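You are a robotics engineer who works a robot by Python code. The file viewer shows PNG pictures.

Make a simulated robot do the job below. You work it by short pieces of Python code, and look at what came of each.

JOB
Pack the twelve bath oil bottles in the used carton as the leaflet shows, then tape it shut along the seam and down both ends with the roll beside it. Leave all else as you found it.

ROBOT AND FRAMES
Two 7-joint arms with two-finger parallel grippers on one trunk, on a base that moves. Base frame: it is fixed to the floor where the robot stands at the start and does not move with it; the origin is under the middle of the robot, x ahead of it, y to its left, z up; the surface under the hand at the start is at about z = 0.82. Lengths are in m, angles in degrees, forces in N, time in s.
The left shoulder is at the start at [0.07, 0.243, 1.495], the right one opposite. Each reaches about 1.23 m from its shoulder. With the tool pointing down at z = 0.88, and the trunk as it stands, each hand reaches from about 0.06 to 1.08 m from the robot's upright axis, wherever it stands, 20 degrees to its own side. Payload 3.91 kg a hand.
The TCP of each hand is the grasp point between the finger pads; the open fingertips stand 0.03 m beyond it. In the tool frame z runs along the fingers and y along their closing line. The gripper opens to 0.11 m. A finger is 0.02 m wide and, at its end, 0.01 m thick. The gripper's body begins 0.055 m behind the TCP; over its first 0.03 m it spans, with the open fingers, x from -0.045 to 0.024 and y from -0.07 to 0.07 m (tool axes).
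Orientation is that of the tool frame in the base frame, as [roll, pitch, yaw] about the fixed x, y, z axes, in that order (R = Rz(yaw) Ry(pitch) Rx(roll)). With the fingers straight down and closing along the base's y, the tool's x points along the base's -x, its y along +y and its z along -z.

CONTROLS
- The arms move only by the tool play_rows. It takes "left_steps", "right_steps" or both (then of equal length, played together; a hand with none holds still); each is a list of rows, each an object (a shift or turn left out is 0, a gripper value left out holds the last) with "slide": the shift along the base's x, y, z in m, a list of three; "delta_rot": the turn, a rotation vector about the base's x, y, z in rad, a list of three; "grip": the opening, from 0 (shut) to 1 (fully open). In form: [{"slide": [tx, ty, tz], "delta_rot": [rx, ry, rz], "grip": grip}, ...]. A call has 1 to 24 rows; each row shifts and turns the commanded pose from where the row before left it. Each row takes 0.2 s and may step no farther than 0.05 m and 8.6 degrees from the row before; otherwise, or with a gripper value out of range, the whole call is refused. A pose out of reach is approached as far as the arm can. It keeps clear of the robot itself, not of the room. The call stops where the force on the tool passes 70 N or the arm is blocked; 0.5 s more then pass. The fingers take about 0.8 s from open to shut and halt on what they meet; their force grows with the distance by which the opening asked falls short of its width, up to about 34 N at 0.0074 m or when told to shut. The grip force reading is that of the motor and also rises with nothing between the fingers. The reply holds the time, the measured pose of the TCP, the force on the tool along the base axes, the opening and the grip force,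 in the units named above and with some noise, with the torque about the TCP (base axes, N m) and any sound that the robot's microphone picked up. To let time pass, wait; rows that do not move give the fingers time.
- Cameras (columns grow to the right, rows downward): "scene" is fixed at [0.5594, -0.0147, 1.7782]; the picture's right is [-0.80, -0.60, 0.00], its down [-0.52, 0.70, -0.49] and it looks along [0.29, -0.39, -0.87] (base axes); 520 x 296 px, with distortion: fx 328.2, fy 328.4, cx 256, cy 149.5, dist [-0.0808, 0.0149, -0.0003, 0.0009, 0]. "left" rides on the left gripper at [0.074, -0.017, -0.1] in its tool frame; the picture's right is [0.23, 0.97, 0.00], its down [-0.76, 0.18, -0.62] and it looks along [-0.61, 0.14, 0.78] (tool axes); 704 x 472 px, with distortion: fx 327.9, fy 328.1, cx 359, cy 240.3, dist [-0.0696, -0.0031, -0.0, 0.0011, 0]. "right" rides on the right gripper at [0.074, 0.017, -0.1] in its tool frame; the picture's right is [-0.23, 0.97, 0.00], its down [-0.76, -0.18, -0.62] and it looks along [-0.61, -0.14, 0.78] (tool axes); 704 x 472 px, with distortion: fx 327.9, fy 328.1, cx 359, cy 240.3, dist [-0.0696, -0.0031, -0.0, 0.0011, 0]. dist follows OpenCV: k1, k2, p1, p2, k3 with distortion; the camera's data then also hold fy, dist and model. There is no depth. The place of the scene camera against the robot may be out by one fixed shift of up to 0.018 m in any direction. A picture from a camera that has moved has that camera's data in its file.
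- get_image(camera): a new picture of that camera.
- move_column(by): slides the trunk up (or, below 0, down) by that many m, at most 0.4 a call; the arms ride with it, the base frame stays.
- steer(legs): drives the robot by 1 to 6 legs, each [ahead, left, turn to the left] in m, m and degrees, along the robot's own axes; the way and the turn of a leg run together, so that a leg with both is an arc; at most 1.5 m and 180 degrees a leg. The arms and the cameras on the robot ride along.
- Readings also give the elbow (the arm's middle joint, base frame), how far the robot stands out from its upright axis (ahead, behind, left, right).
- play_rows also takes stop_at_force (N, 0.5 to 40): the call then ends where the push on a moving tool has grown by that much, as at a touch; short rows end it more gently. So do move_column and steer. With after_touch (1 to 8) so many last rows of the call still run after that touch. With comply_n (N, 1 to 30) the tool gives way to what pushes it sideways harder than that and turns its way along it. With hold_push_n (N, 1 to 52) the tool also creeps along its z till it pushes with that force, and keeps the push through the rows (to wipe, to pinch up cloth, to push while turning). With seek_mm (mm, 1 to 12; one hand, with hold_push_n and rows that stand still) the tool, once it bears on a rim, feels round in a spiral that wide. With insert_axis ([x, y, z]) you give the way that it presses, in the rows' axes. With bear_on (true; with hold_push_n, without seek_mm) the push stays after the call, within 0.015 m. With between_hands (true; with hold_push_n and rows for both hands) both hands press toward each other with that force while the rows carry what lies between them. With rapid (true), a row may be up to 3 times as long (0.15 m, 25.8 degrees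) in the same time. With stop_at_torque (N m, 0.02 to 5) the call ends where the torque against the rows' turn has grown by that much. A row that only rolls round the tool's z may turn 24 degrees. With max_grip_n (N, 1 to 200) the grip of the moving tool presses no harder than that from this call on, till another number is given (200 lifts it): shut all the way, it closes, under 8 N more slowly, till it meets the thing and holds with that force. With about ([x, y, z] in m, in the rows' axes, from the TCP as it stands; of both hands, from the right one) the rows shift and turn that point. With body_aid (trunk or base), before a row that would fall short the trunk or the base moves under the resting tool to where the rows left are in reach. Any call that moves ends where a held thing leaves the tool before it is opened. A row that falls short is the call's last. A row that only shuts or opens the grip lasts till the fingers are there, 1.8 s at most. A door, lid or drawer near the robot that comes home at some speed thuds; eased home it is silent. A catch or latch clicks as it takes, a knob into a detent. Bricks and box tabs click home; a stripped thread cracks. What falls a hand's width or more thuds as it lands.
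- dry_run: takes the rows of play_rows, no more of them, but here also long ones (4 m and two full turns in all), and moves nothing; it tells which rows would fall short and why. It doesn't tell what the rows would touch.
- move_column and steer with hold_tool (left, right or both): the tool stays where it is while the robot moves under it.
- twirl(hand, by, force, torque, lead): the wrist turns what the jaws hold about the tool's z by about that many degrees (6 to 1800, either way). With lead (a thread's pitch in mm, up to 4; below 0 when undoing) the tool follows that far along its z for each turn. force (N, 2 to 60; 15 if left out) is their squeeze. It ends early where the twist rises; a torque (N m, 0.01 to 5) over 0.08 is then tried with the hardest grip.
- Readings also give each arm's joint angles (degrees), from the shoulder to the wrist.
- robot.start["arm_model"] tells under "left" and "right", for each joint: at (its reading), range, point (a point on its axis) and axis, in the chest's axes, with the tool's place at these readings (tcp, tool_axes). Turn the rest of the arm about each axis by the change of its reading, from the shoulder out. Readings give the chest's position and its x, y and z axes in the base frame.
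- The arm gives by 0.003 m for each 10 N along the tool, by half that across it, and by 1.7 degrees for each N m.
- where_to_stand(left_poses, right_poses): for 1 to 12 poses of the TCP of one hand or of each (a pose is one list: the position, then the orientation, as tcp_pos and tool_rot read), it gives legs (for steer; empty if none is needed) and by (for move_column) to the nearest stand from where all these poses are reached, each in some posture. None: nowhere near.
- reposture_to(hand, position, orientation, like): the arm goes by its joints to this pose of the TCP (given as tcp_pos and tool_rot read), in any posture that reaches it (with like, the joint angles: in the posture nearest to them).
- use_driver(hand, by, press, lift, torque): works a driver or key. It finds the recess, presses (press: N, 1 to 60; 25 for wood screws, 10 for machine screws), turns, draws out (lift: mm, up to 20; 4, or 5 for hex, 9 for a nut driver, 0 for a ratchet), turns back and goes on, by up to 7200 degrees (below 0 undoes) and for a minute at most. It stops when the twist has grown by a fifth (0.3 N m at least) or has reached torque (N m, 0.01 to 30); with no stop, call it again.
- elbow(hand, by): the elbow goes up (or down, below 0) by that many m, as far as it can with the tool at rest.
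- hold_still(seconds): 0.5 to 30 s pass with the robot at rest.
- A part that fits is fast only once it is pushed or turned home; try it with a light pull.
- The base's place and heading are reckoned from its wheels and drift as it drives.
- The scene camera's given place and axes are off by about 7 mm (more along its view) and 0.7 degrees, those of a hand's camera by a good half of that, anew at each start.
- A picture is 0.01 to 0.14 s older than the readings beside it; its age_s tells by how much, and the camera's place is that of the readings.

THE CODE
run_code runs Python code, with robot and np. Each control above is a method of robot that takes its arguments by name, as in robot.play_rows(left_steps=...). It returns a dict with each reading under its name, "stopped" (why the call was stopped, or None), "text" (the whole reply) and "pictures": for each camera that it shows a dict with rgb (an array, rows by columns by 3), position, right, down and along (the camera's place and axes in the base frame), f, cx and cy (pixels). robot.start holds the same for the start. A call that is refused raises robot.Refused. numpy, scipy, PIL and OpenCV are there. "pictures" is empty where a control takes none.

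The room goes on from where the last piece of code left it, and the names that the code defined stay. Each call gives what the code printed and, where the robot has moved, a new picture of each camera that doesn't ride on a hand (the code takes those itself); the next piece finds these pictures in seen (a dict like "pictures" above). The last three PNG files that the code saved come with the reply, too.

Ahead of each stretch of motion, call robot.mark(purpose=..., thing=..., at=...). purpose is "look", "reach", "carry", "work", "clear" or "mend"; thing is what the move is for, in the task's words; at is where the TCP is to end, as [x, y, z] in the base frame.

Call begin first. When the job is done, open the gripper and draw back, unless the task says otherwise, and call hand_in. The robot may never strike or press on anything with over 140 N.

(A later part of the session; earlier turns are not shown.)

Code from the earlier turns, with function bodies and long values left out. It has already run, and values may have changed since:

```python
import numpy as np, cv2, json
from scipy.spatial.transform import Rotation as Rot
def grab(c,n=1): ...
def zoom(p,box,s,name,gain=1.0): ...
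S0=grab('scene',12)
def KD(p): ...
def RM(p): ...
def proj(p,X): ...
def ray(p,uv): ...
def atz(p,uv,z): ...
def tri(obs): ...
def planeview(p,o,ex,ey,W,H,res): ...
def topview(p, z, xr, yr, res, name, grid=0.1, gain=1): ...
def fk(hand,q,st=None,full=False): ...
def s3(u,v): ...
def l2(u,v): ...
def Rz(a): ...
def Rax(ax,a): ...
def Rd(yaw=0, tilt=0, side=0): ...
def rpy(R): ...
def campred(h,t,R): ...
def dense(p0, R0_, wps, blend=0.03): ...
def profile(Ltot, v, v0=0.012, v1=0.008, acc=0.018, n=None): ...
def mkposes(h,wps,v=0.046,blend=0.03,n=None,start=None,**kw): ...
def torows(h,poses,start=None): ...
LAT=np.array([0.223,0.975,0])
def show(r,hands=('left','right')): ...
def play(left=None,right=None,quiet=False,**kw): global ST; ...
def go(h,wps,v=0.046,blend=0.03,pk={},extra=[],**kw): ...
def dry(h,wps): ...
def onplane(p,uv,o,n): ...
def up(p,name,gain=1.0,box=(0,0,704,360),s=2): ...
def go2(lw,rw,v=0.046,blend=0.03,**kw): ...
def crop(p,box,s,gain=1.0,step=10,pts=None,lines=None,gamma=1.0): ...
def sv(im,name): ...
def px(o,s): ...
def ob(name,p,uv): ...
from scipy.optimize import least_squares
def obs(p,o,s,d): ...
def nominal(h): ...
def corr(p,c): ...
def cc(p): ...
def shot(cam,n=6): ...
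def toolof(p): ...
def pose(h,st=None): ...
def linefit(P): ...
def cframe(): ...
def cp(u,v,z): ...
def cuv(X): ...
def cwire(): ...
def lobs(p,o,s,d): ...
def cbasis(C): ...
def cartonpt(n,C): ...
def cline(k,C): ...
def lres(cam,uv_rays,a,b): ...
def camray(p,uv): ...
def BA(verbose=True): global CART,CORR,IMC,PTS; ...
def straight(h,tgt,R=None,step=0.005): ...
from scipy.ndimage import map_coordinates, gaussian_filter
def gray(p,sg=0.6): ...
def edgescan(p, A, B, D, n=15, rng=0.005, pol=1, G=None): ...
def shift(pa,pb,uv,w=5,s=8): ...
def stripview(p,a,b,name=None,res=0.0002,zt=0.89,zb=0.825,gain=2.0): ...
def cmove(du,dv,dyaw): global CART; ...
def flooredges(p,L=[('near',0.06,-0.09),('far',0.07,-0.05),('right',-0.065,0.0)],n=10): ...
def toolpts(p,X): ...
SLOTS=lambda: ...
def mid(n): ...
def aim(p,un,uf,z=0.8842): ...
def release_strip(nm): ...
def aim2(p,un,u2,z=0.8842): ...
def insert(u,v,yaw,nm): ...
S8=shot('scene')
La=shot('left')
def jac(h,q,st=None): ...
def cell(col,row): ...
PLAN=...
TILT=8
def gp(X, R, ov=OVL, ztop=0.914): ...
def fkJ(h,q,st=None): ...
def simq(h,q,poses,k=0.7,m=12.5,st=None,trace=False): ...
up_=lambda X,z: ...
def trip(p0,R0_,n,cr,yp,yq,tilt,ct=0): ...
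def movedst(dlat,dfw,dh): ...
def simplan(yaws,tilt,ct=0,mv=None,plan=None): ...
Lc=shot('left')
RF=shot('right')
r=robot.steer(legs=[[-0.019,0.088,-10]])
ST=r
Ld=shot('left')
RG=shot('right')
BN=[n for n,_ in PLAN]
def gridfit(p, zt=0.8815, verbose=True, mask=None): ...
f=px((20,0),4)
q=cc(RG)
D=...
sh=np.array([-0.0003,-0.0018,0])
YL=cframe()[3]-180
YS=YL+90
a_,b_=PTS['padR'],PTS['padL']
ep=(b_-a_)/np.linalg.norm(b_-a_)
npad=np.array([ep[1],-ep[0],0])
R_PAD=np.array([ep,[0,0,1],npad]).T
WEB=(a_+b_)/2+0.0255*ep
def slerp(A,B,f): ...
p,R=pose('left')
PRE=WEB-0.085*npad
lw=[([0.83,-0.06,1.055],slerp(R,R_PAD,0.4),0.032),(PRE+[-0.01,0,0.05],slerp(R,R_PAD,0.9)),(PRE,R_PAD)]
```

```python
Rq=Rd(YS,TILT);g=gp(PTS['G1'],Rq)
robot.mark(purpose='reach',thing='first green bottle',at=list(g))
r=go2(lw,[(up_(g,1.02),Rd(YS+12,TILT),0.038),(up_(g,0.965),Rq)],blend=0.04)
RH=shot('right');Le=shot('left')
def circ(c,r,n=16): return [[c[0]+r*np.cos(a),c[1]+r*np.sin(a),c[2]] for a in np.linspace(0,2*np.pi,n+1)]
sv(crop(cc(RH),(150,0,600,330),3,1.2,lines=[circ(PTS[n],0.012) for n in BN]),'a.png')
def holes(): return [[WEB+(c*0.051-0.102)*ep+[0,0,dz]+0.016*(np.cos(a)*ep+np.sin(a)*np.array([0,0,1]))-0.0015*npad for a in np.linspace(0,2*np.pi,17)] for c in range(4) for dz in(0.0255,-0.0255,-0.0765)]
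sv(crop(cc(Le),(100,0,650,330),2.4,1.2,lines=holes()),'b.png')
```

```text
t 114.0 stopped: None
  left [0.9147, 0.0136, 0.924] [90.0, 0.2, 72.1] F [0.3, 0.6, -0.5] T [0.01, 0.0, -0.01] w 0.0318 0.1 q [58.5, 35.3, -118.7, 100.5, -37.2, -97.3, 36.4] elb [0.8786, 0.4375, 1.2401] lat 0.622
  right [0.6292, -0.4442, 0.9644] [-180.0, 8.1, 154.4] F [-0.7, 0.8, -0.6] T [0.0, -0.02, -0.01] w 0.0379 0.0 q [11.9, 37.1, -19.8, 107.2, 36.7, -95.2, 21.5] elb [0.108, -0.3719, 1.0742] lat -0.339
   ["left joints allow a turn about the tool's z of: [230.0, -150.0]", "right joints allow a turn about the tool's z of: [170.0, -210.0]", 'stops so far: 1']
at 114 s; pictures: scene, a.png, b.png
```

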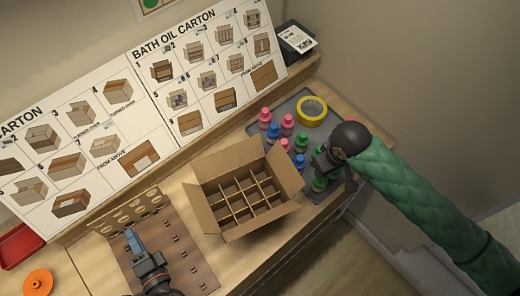

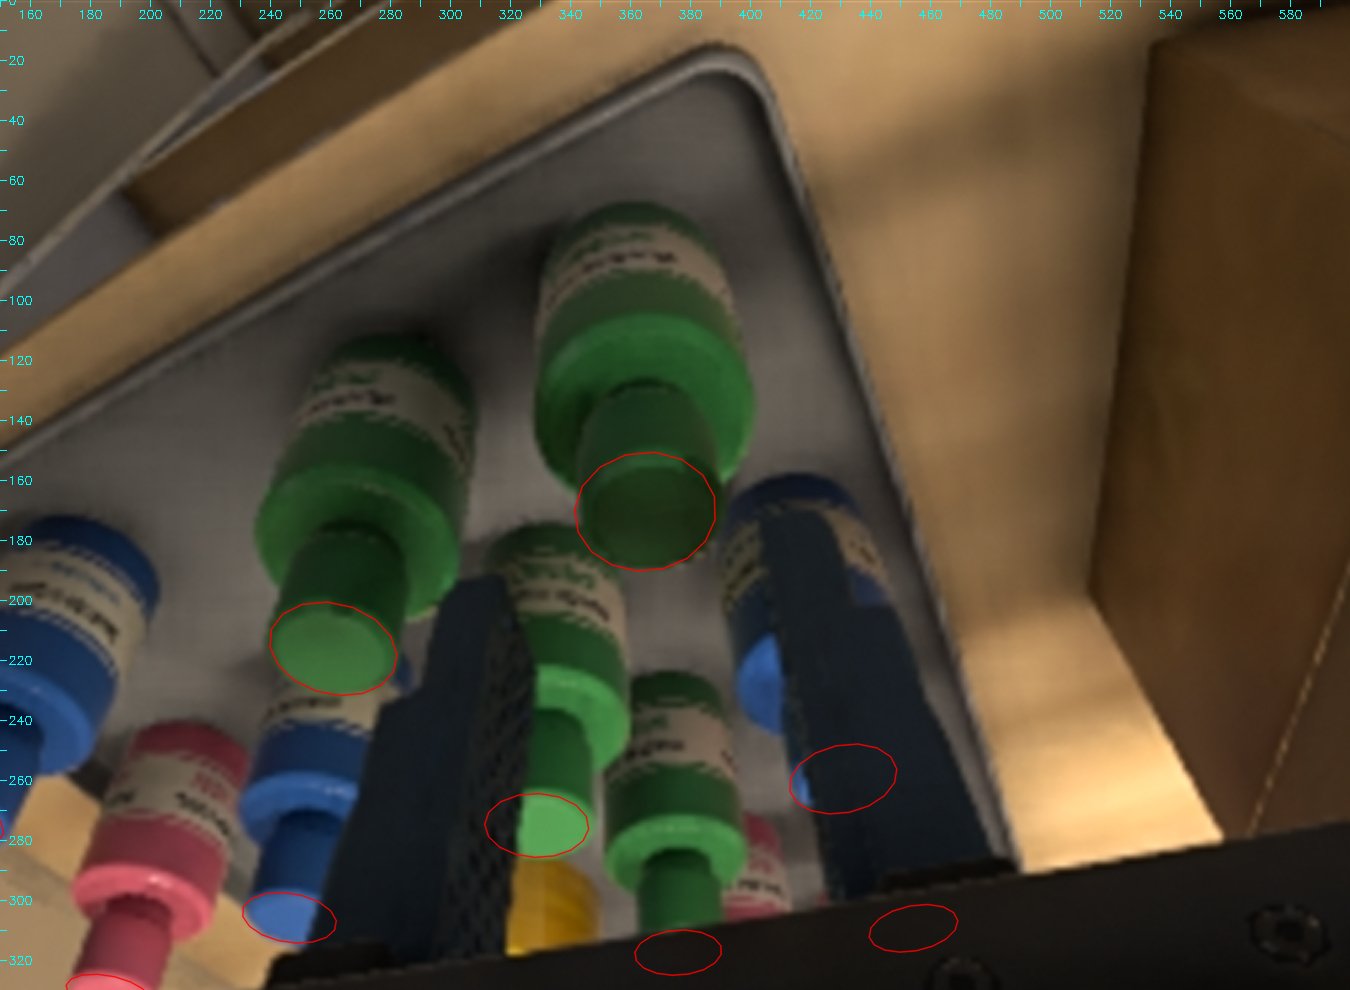

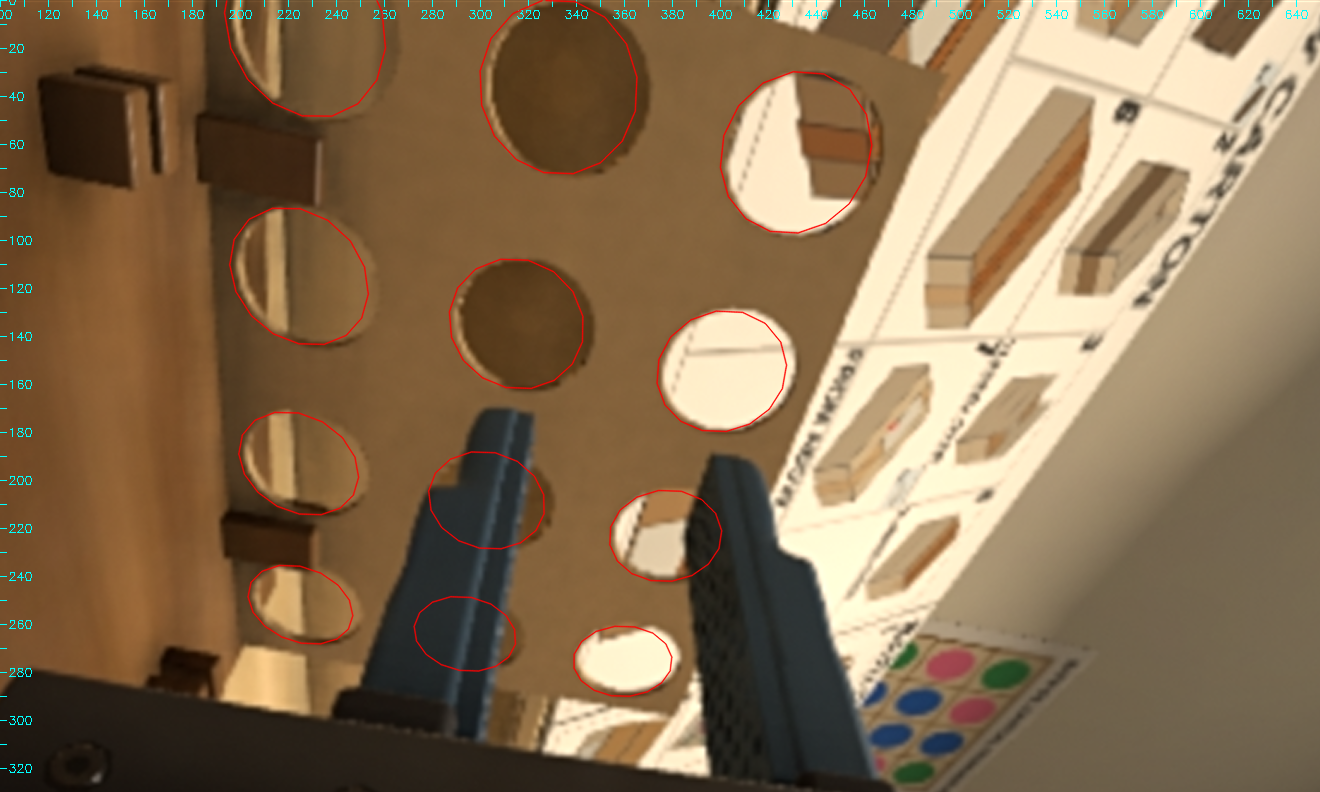

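```python
def grasp_now(n,Rp,wps=[]):
    global INH,RG_
    g=gp(PTS[n],Rp)
    r=go('right',wps+[(g,Rp)],blend=0.04,pk=dict(v1=0.005),extra=[{'grip':0.0}],quiet=True)
    t,R=pose('right');c=R.T@(np.r_[PTS[n][:2],0.914]-t);print(n,'cap top in tool mm',(c*1000).round(1),'w',r['right_grip_width'],r['right_finger_force'],'stop',r['stopped'],'elb %.3f'%(LAT@r['right_elbow']))
    c[1]=0;INH=c;RG_=R
    return r['stopped'] is None and 0.018<r['right_grip_width']<0.027
def tcp_for(u,v,ztop,R): return cp(u,v,ztop)-R@INH
def carry(n,cr,yq):
    Rq=Rd(yq,TILT);u,v=cell(*cr);g,Rp=pose('right');d=tcp_for(u,v,0.914,Rq)
    robot.mark(purpose='carry',thing={'G':'green','B':'blue','P':'pink'}[n[0]]+' bottle',at=list(d))
    di=tcp_for(u*0.93,v*0.9,0.914,Rq);ug=cuv(g)[0]
    if ug<-0.25:
        f=(-0.195-ug)/(cuv(di)[0]-ug);m=g+f*(di-g)
        w=[(up_(g,1.06),Rp),(up_(m,1.122),slerp(Rp,Rq,0.5))]
    else: w=[(up_(g,1.135),Rp)]
    w+=[(up_(di,1.127),Rq),(up_(di,1.03),Rq),(up_(d,0.996),Rq)]
    r=go('right',w,blend=0.04,pk=dict(v1=0.005),quiet=True)
    p=shot('right',4);t,R=toolof(p);print('over cell: cap at',((cuv(t+R@INH)[:2]-[u,v])*1000).round(1),'F',r['right_wrist_force'],'elb %.3f'%(LAT@r['right_elbow']),r['stopped'])
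    x=gridfit(p);return p,x
ok=grasp_now('G1',Rq)
RI=shot('right',4)
if ok:
    RJ,x=carry('G1',(0,0),YS)
    def bwire(p,u=None):
        t,R=toolof(p);c=t+R@INH;return [(circ(c,0.012),(0,255,0)),(circ(c-[0,0,0.027],0.021),(0,255,0)),(circ(c-[0,0,0.089],0.021),(0,255,0))]
    def gwire(): return [[cp(-0.1,v,0.8815),cp(0.1,v,0.8815)] for v in(-0.0254,0.0254)]+[[cp(u,-0.074,0.8815),cp(u,0.074,0.8815)] for u in(-0.0508,0,0.0508)]
    sv(crop(cc(RJ),(100,0,560,330),3,1.5,lines=cwire()+gwire()+bwire(RJ)),'a.png')
    sv(crop(cc(RI),(250,50,480,300),3,1.5,lines=bwire(RI)),'b.png')
```

```text
G1 cap top in tool mm [-1.3  1.1 14.4] w 0.0238 34.1 stop None elb -0.328
over cell: cap at [-0.  -2.4] F [0.3, 0.3, -1.7] elb -0.298 None
grid du,dv mm [-1.  -2.4] dyaw -0.05 n [18, 20] mad 0.23
at 120 s; pictures: scene, a.png, b.png
```

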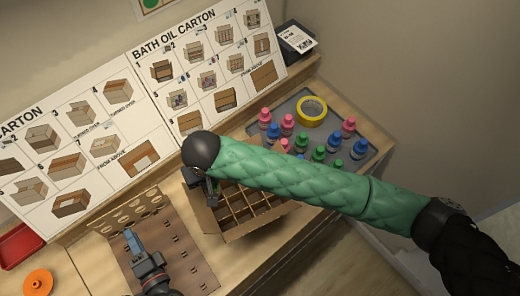

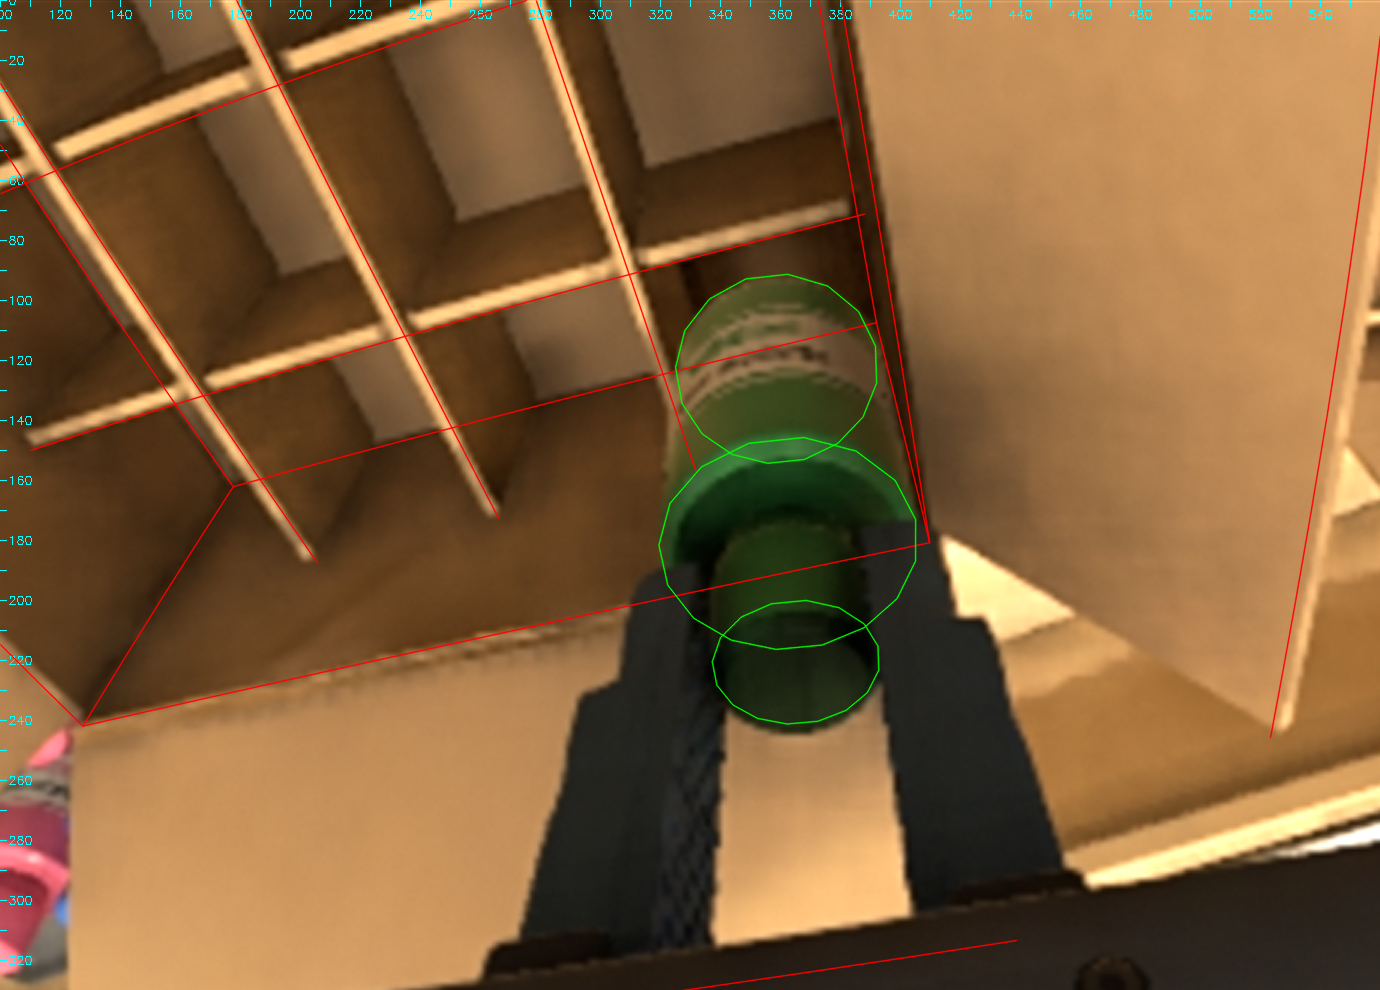

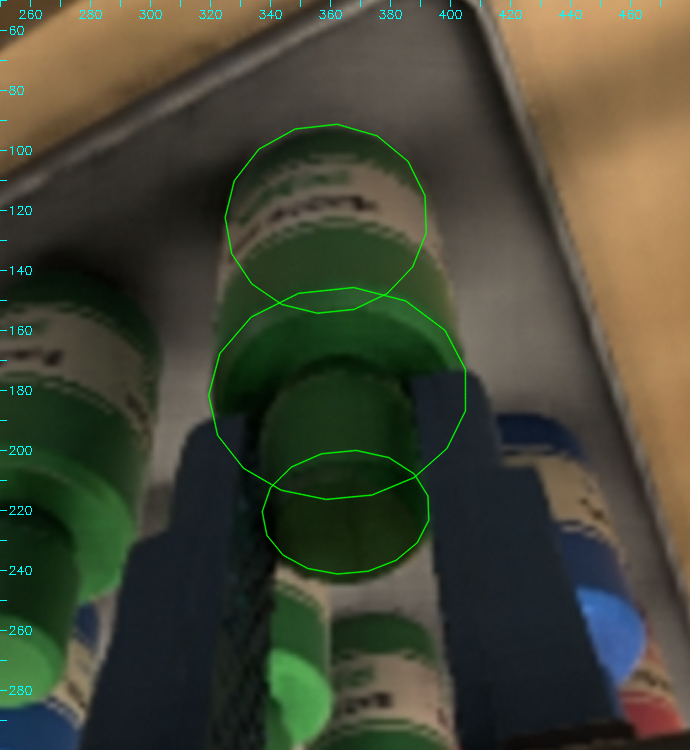

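```python
def lower(n,cr,p,x,opening=0.0285):
    u,v=cell(*cr);t,R=toolof(p);cur=cuv(t+R@INH)
    du=u+x[0]+x[2]*v-cur[0];dv=v+x[1]-x[2]*u-cur[1]-0.0005
    o,U,Vv,_=cframe();dz=cur[2]-0.910
    N=int(np.ceil((dz-0.002)/0.005))
    rows=[{'slide':list(du*U+dv*Vv+[0,0,-0.002])}]+[{'slide':[0,0,-(dz-0.002)/N]} for i in range(N)]
    r=play(right=rows,stop_at_force=3,quiet=True) 
    t,R=pose('right');c=cuv(t+R@INH);print('corr mm',round(du*1000,1),round(dv*1000,1),'down: cap',((c[:2]-[u,v])*1000).round(1),c[2].round(4))
    return c[2]<0.9175
_show=show
def play(left=None,right=None,quiet=False,**kw):
    global ST
    N=max(len(left or []),len(right or []))
    if left and right:
        left=left+[{}]*(N-len(left)); right=right+[{}]*(N-len(right))
    nc=int(np.ceil(N/24)); sz=int(np.ceil(N/nc))
    for i in range(0,N,sz):
        a={}
        if left:a['left_steps']=left[i:i+sz]
        if right:a['right_steps']=right[i:i+sz]
        r=robot.play_rows(**a,**kw); ST=r
        if r['stopped']: break
    odd=[l for l in r['text'].split('\n') if any(k in l for k in('leant','sound','thud','click','short','left the'))]
    if not quiet or odd or (r['stopped'] and 'as much as was asked' not in r['stopped']): show(r,[h for h,x in(('left',left),('right',right)) if x])
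    return r
ok=lower('G1',(0,0),RJ,x);print(ST['stopped'],ST['right_wrist_force'])
RK=shot('right',4)
sv(crop(cc(RK),(100,0,560,330),3,1.8,lines=cwire()+gwire()+bwire(RK)),'a.png')
```

```text
corr mm -1.1 -0.5 down: cap [ 1.4 -0.6] 0.9161
stopped in row 16 (right hand): the force on the tool changed by as much as was asked; the commanded pose now lies on the row's line, as far along as the tool got [-0.8, 0.0, 0.5]
at 124 s; pictures: scene, a.png
```

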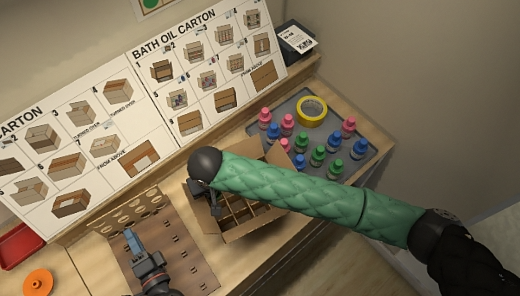

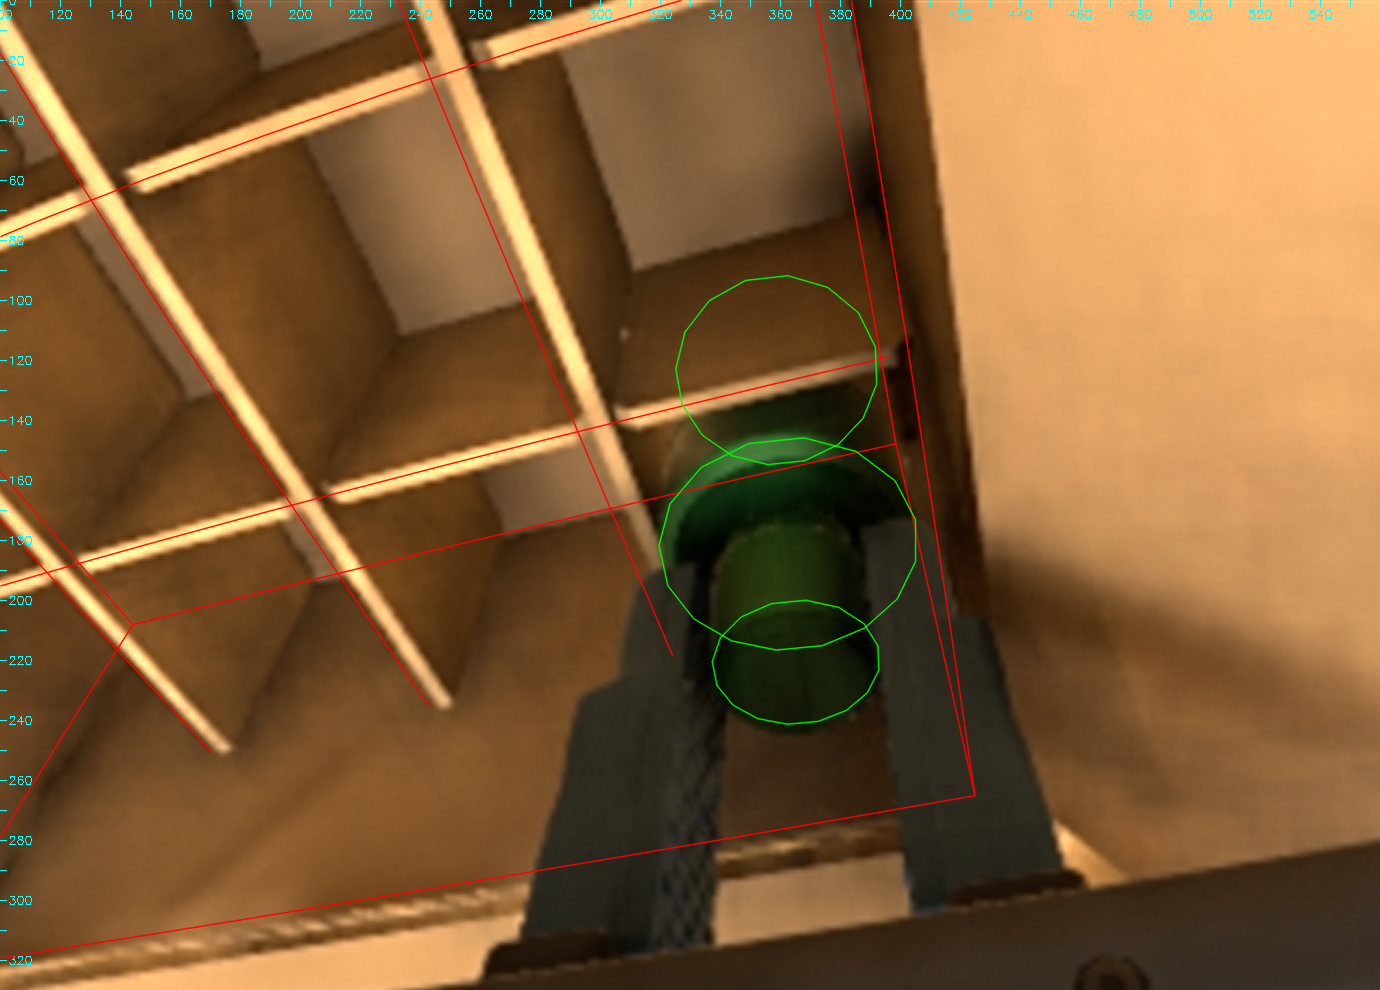

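```python
x=gridfit(RK);cmove(x[0]*0.8,x[1]*0.8,0)
COL={'G':'green','B':'blue','P':'pink'}
def letgo(n,cr):
    u,v=cell(*cr);U=cframe()[1];p,R=pose('right')
    robot.mark(purpose='clear',thing=COL[n[0]]+' bottle',at=[p[0],p[1],1.04])
    play(right=[{'grip':0.028/0.11,'slide':list(-0.0008*np.sign(u)*U*(abs(u)>0.05))}],quiet=True)
def fetch(n,yp,op=0.038):
    p,R=pose('right');Rp=Rd(yp,TILT);g=gp(PTS[n],Rp);uv=cuv(p)
    robot.mark(purpose='reach',thing=COL[n[0]]+' bottle',at=list(g))
    w=[(up_(p,0.965),R),(cp(uv[0]*0.9,uv[1]*0.9,1.05),R,op),(up_(g,1.045),Rp),(up_(g,0.97),Rp)]
    return grasp_now(n,Rp,w)
letgo('G1',(0,0))
if fetch('G2',YS):
    RJ,x=carry('G2',(0,2),YS)
    sv(crop(cc(RJ),(100,0,560,330),3,1.5,lines=cwire()+gwire()+bwire(RJ)),'a.png')
```

```text
grid du,dv mm [2.7 0.1] dyaw 0.36 n [17, 19] mad 0.22
G2 cap top in tool mm [ 0.3 -1.5 14.2] w 0.0241 33.5 stop None elb -0.454
over cell: cap at [-0. -0.] F [-0.7, -0.9, -1.7] elb -0.343 None
grid du,dv mm [ 2.5 -0.2] dyaw 0.3 n [16, 15] mad 0.16
at 135 s; pictures: scene, a.png
```

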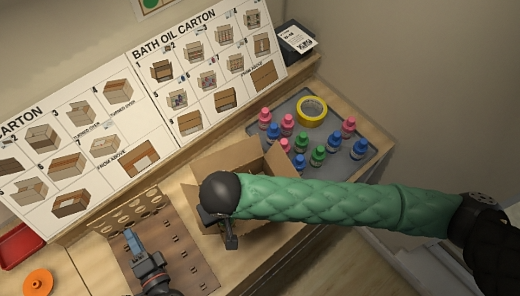

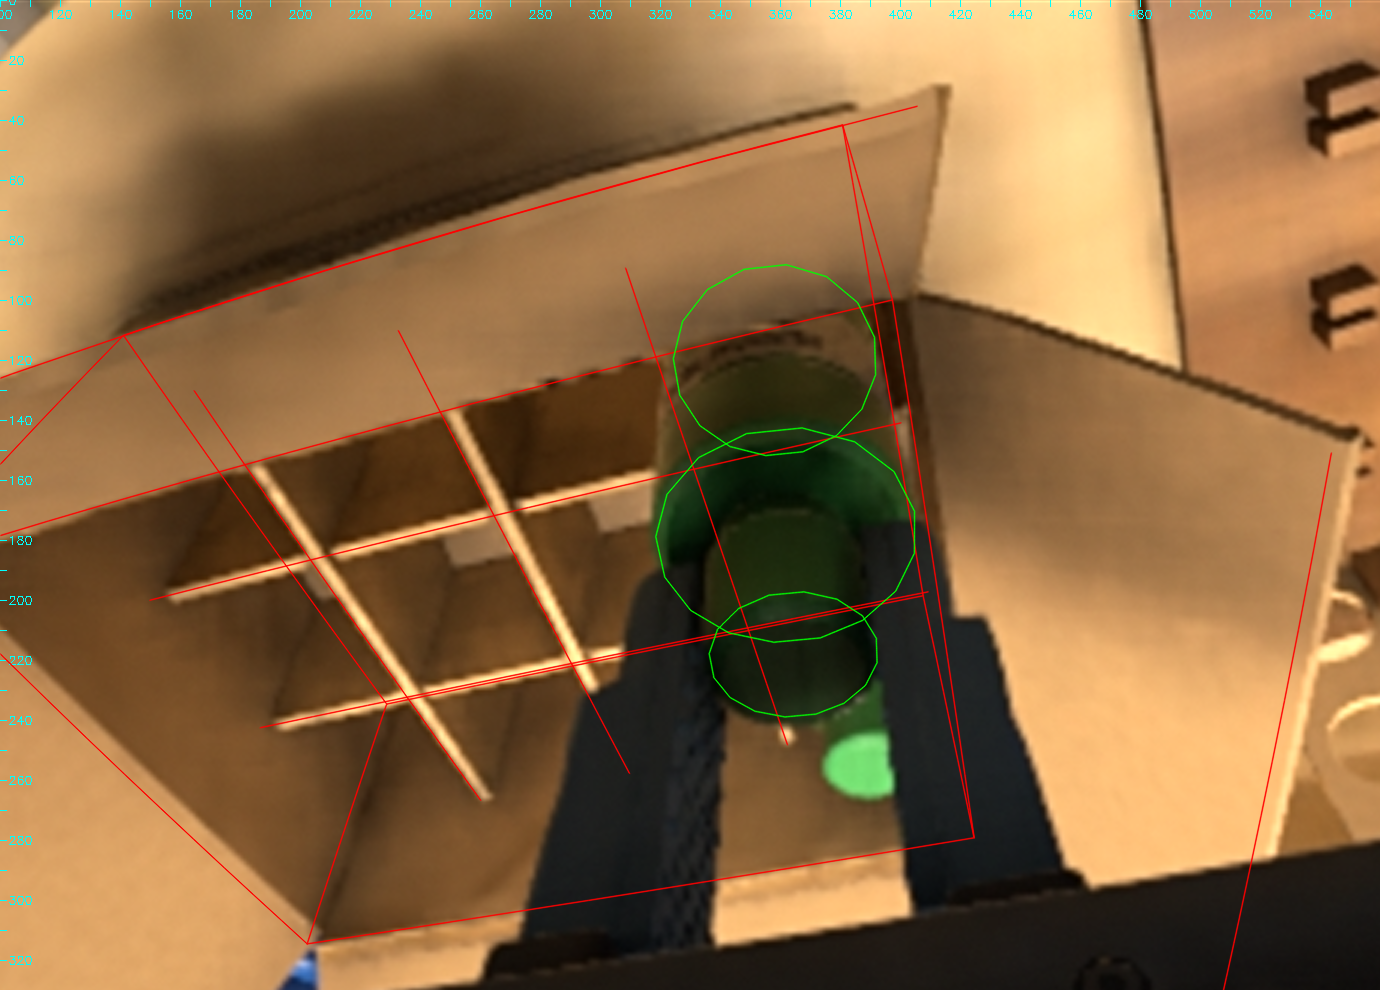

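```python
def lower(n,cr,p,x):
    if x is None: x=np.zeros(3)
    u,v=cell(*cr);t,R=toolof(p);cur=cuv(t+R@INH)
    du=u-0.0012*np.sign(u)*(abs(u)>0.05)+x[0]+x[2]*v-cur[0];dv=v+x[1]-x[2]*u-cur[1]-0.0005
    o,U,Vv,_=cframe();dz=cur[2]-0.910
    N=int(np.ceil((dz-0.002)/0.005))
    rows=[{'slide':list(du*U+dv*Vv+[0,0,-0.002])}]+[{'slide':[0,0,-(dz-0.002)/N]} for i in range(N)]
    cmove(x[0]*0.7,x[1]*0.7,np.degrees(x[2])*0.5)
    r=play(right=rows,stop_at_force=3,quiet=True) 
    t,R=pose('right');c=cuv(t+R@INH);print('corr mm',round(du*1000,1),round(dv*1000,1),'down: cap',((c[:2]-[u,v])*1000).round(1),c[2].round(4))
    return c[2]<0.9185
def cycle(n,cr,yp=None,yq=None):
    global RJ,x
    yp=YS if yp is None else yp;yq=YS if yq is None else yq
    if not fetch(n,yp): print('GRASP?');return False
    RJ,x=carry(n,cr,yq)
    if ST['stopped'] or x is None or np.abs(x[:2]).max()>0.005: print('CHECK');return False
    if not lower(n,cr,RJ,x): print('NOT DOWN');return False
    letgo(n,cr);return True
ok=lower('G2',(0,2),RJ,x)
if ok:
    letgo('G2',(0,2));ok=cycle('G3',(3,0))
RK=shot('right',4);gridfit(RK)
sv(crop(cc(RK),(200,0,704,330),2.7,1.8,lines=cwire()+gwire()),'a.png')
```

```text
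corr mm 1.0 -1.1 down: cap [-0.9 -2.4] 0.9144
G3 cap top in tool mm [-0.7  2.3 13.8] w 0.0238 33.8 stop None elb -0.454
over cell: cap at [ 2.2 -0.1] F [0.2, -0.1, -1.6] elb -0.394 None
grid du,dv mm [ 3.4 -1.9] dyaw -0.19 n [9, 10] mad 0.1
corr mm 2.2 -2.5 down: cap [ 1.6 -1.3] 0.9202
NOT DOWN
grid du,dv mm [0.5 0.7] dyaw -0.07 n [7, 11] mad 0.12
at 151 s; pictures: scene, a.png
```

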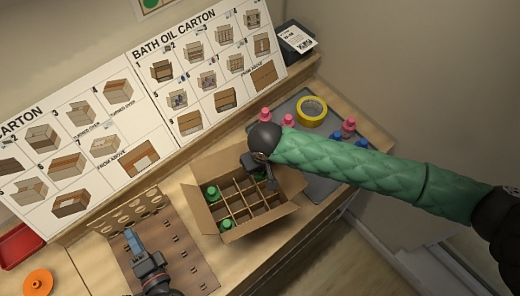

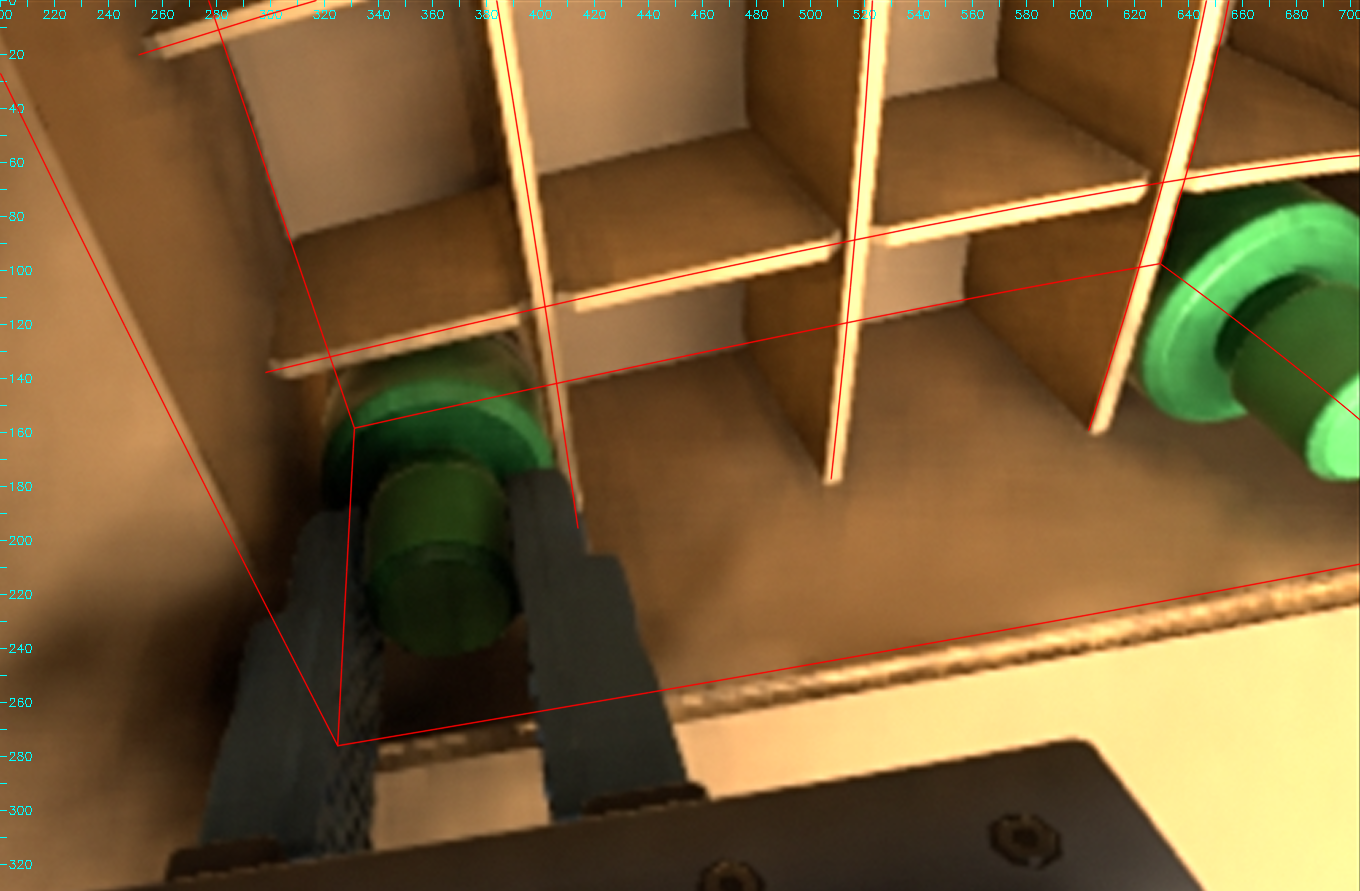

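```python
show(ST,['right'])
Sx=shot('scene');sv(crop(cc(Sx),(215,125,315,215),12,1.3,lines=cwire()),'a.png')
sv(crop(cc(RK),(100,60,420,380),4,2.5,lines=cwire(),gamma=0.8),'b.png')
```

```text
t 151.4 stopped: stopped in row 16 (right hand): the force on the tool changed by as much as was asked; the commanded pose now lies on the row's line, as far along as the tool got
  right [0.7841, -0.3481, 0.9331] [-179.9, 8.3, 154.0] F [-0.5, -0.3, -1.8] T [-0.03, 0.0, -0.02] w 0.0238 34.5 q [40.7, 37.9, -61.0, 95.1, 46.6, -81.7, 44.3] elb [0.2686, -0.4551, 1.1702] lat -0.384
   ["right joints allow a turn about the tool's z of: [180.0, -230.0]", 'stops so far: 1', "stopped in row 16 (right hand): the force on the tool changed by as much as was asked; the commanded pose now lies on the row's line, as far along as the tool got"]
at 151 s; pictures: a.png, b.png
```

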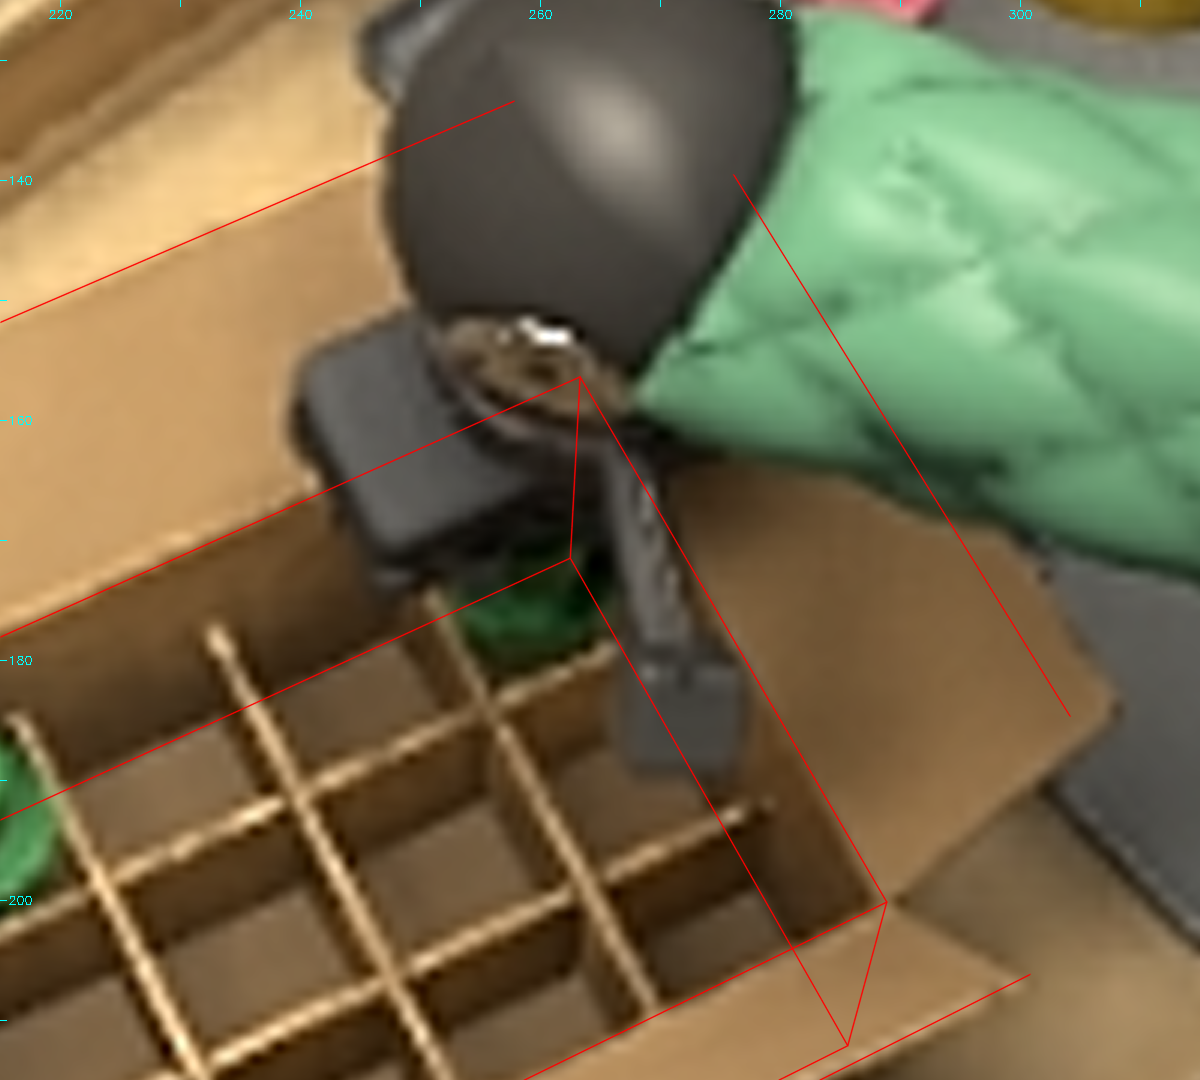

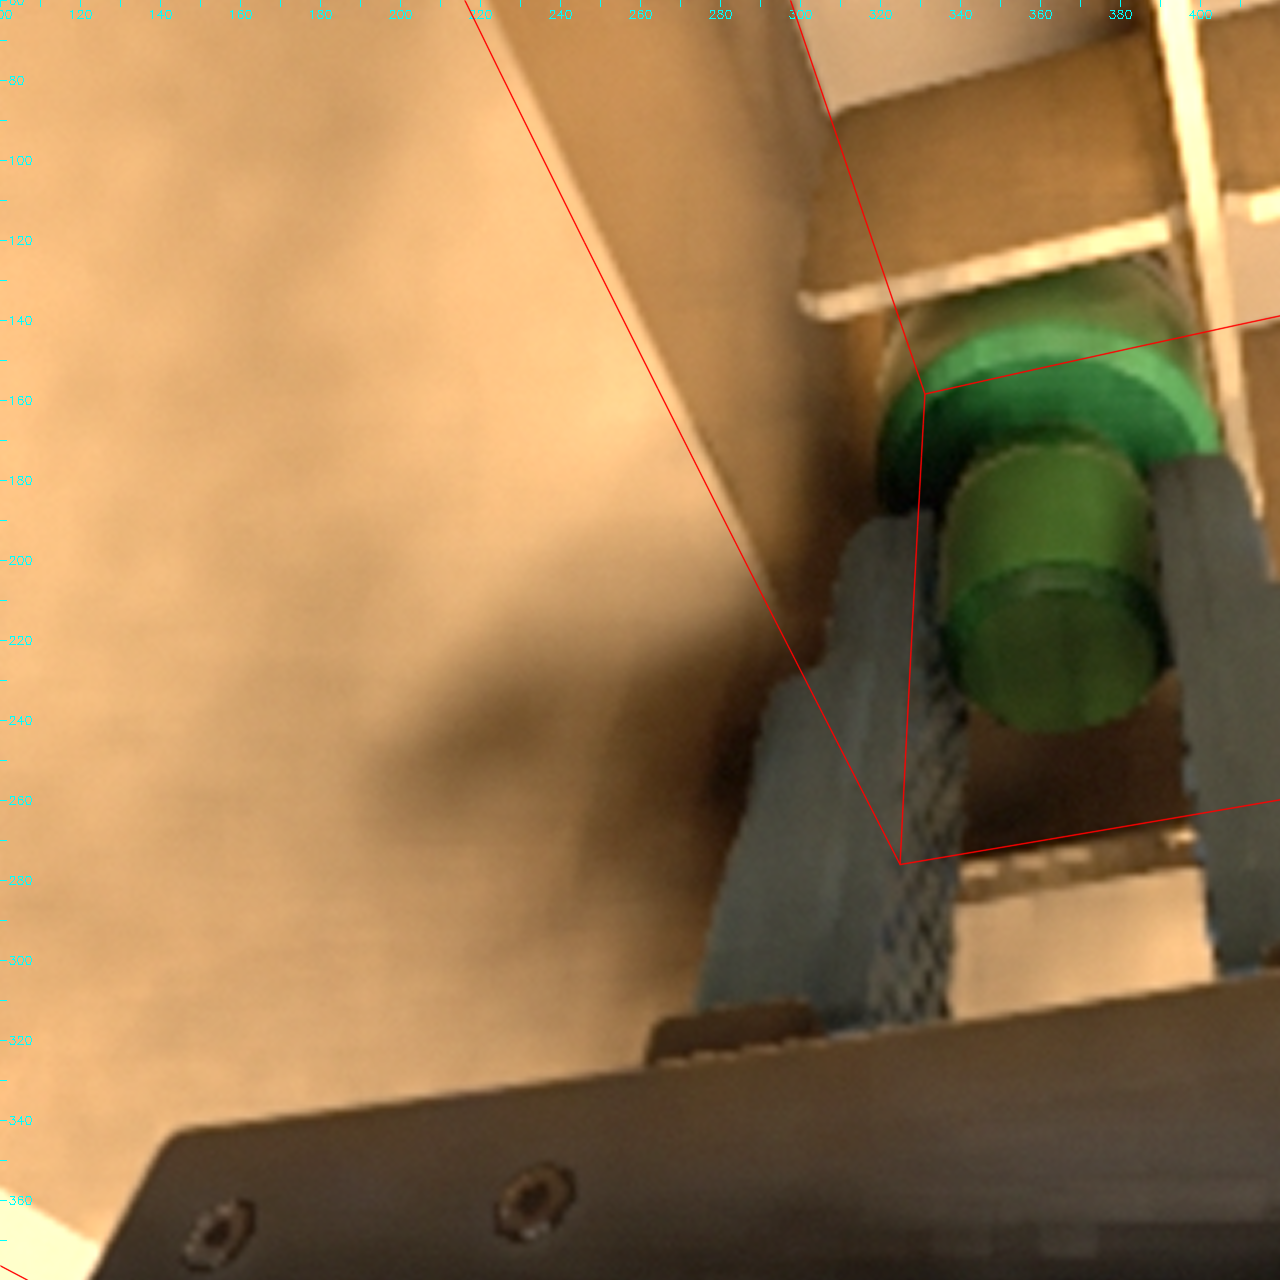

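```python
r=play(right=[{'slide':[0,0,-0.002]}]*4,stop_at_force=4,quiet=True)
t,R=pose('right');c=cuv(t+R@INH);print(c,r['right_wrist_force'],r['stopped'])
if c[2]<0.9175:
    letgo('G3',(3,0))
    if fetch('G4',YS):
        Sx=shot('scene');sv(crop(cc(Sx),(175,115,335,250),8,1.3,lines=cwire()),'b.png')
        RJ,x=carry('G4',(3,2),YS)
        sv(crop(cc(RJ),(200,0,704,330),2.7,1.5,lines=cwire()+gwire()+bwire(RJ)),'a.png')
```

```text
[-0.0766  0.0497  0.9189] [0.4, -0.8, -0.5] stopped in row 4 (right hand): the force on the tool changed by as much as was asked; the commanded pose now lies on the row's line, as far along as the tool got
at 153 s; pictures: scene
```

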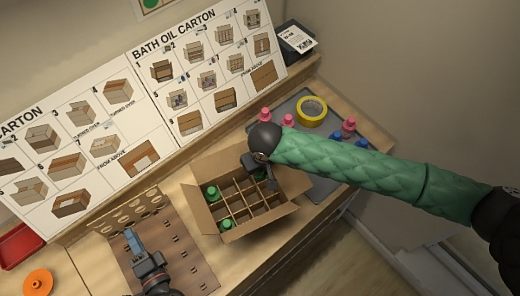

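```python
letgo('G3',(3,0))
RK2=shot('right',4)
if fetch('G4',YS):
    Sx=shot('scene');sv(crop(cc(Sx),(175,115,335,250),8,1.3,lines=cwire()),'b.png')
    RJ,x=carry('G4',(3,2),YS)
    sv(crop(cc(RJ),(200,0,704,330),2.7,1.5,lines=cwire()+gwire()+bwire(RJ)),'a.png')
sv(np.hstack([crop(cc(p),(270,100,450,300),3.5,2) for p in(RK,RK2)]),'c.png')
```

```text
G4 cap top in tool mm [ 0.5 -1.9 13.8] w 0.024 33.2 stop None elb -0.426
over cell: cap at [-2.4 -1.9] F [0.6, 1.0, -0.5] elb -0.426 None
grid du,dv mm [-1.2 -0.6] dyaw -0.12 n [13, 13] mad 0.06
at 161 s; pictures: scene, b.png, a.png, c.png
```

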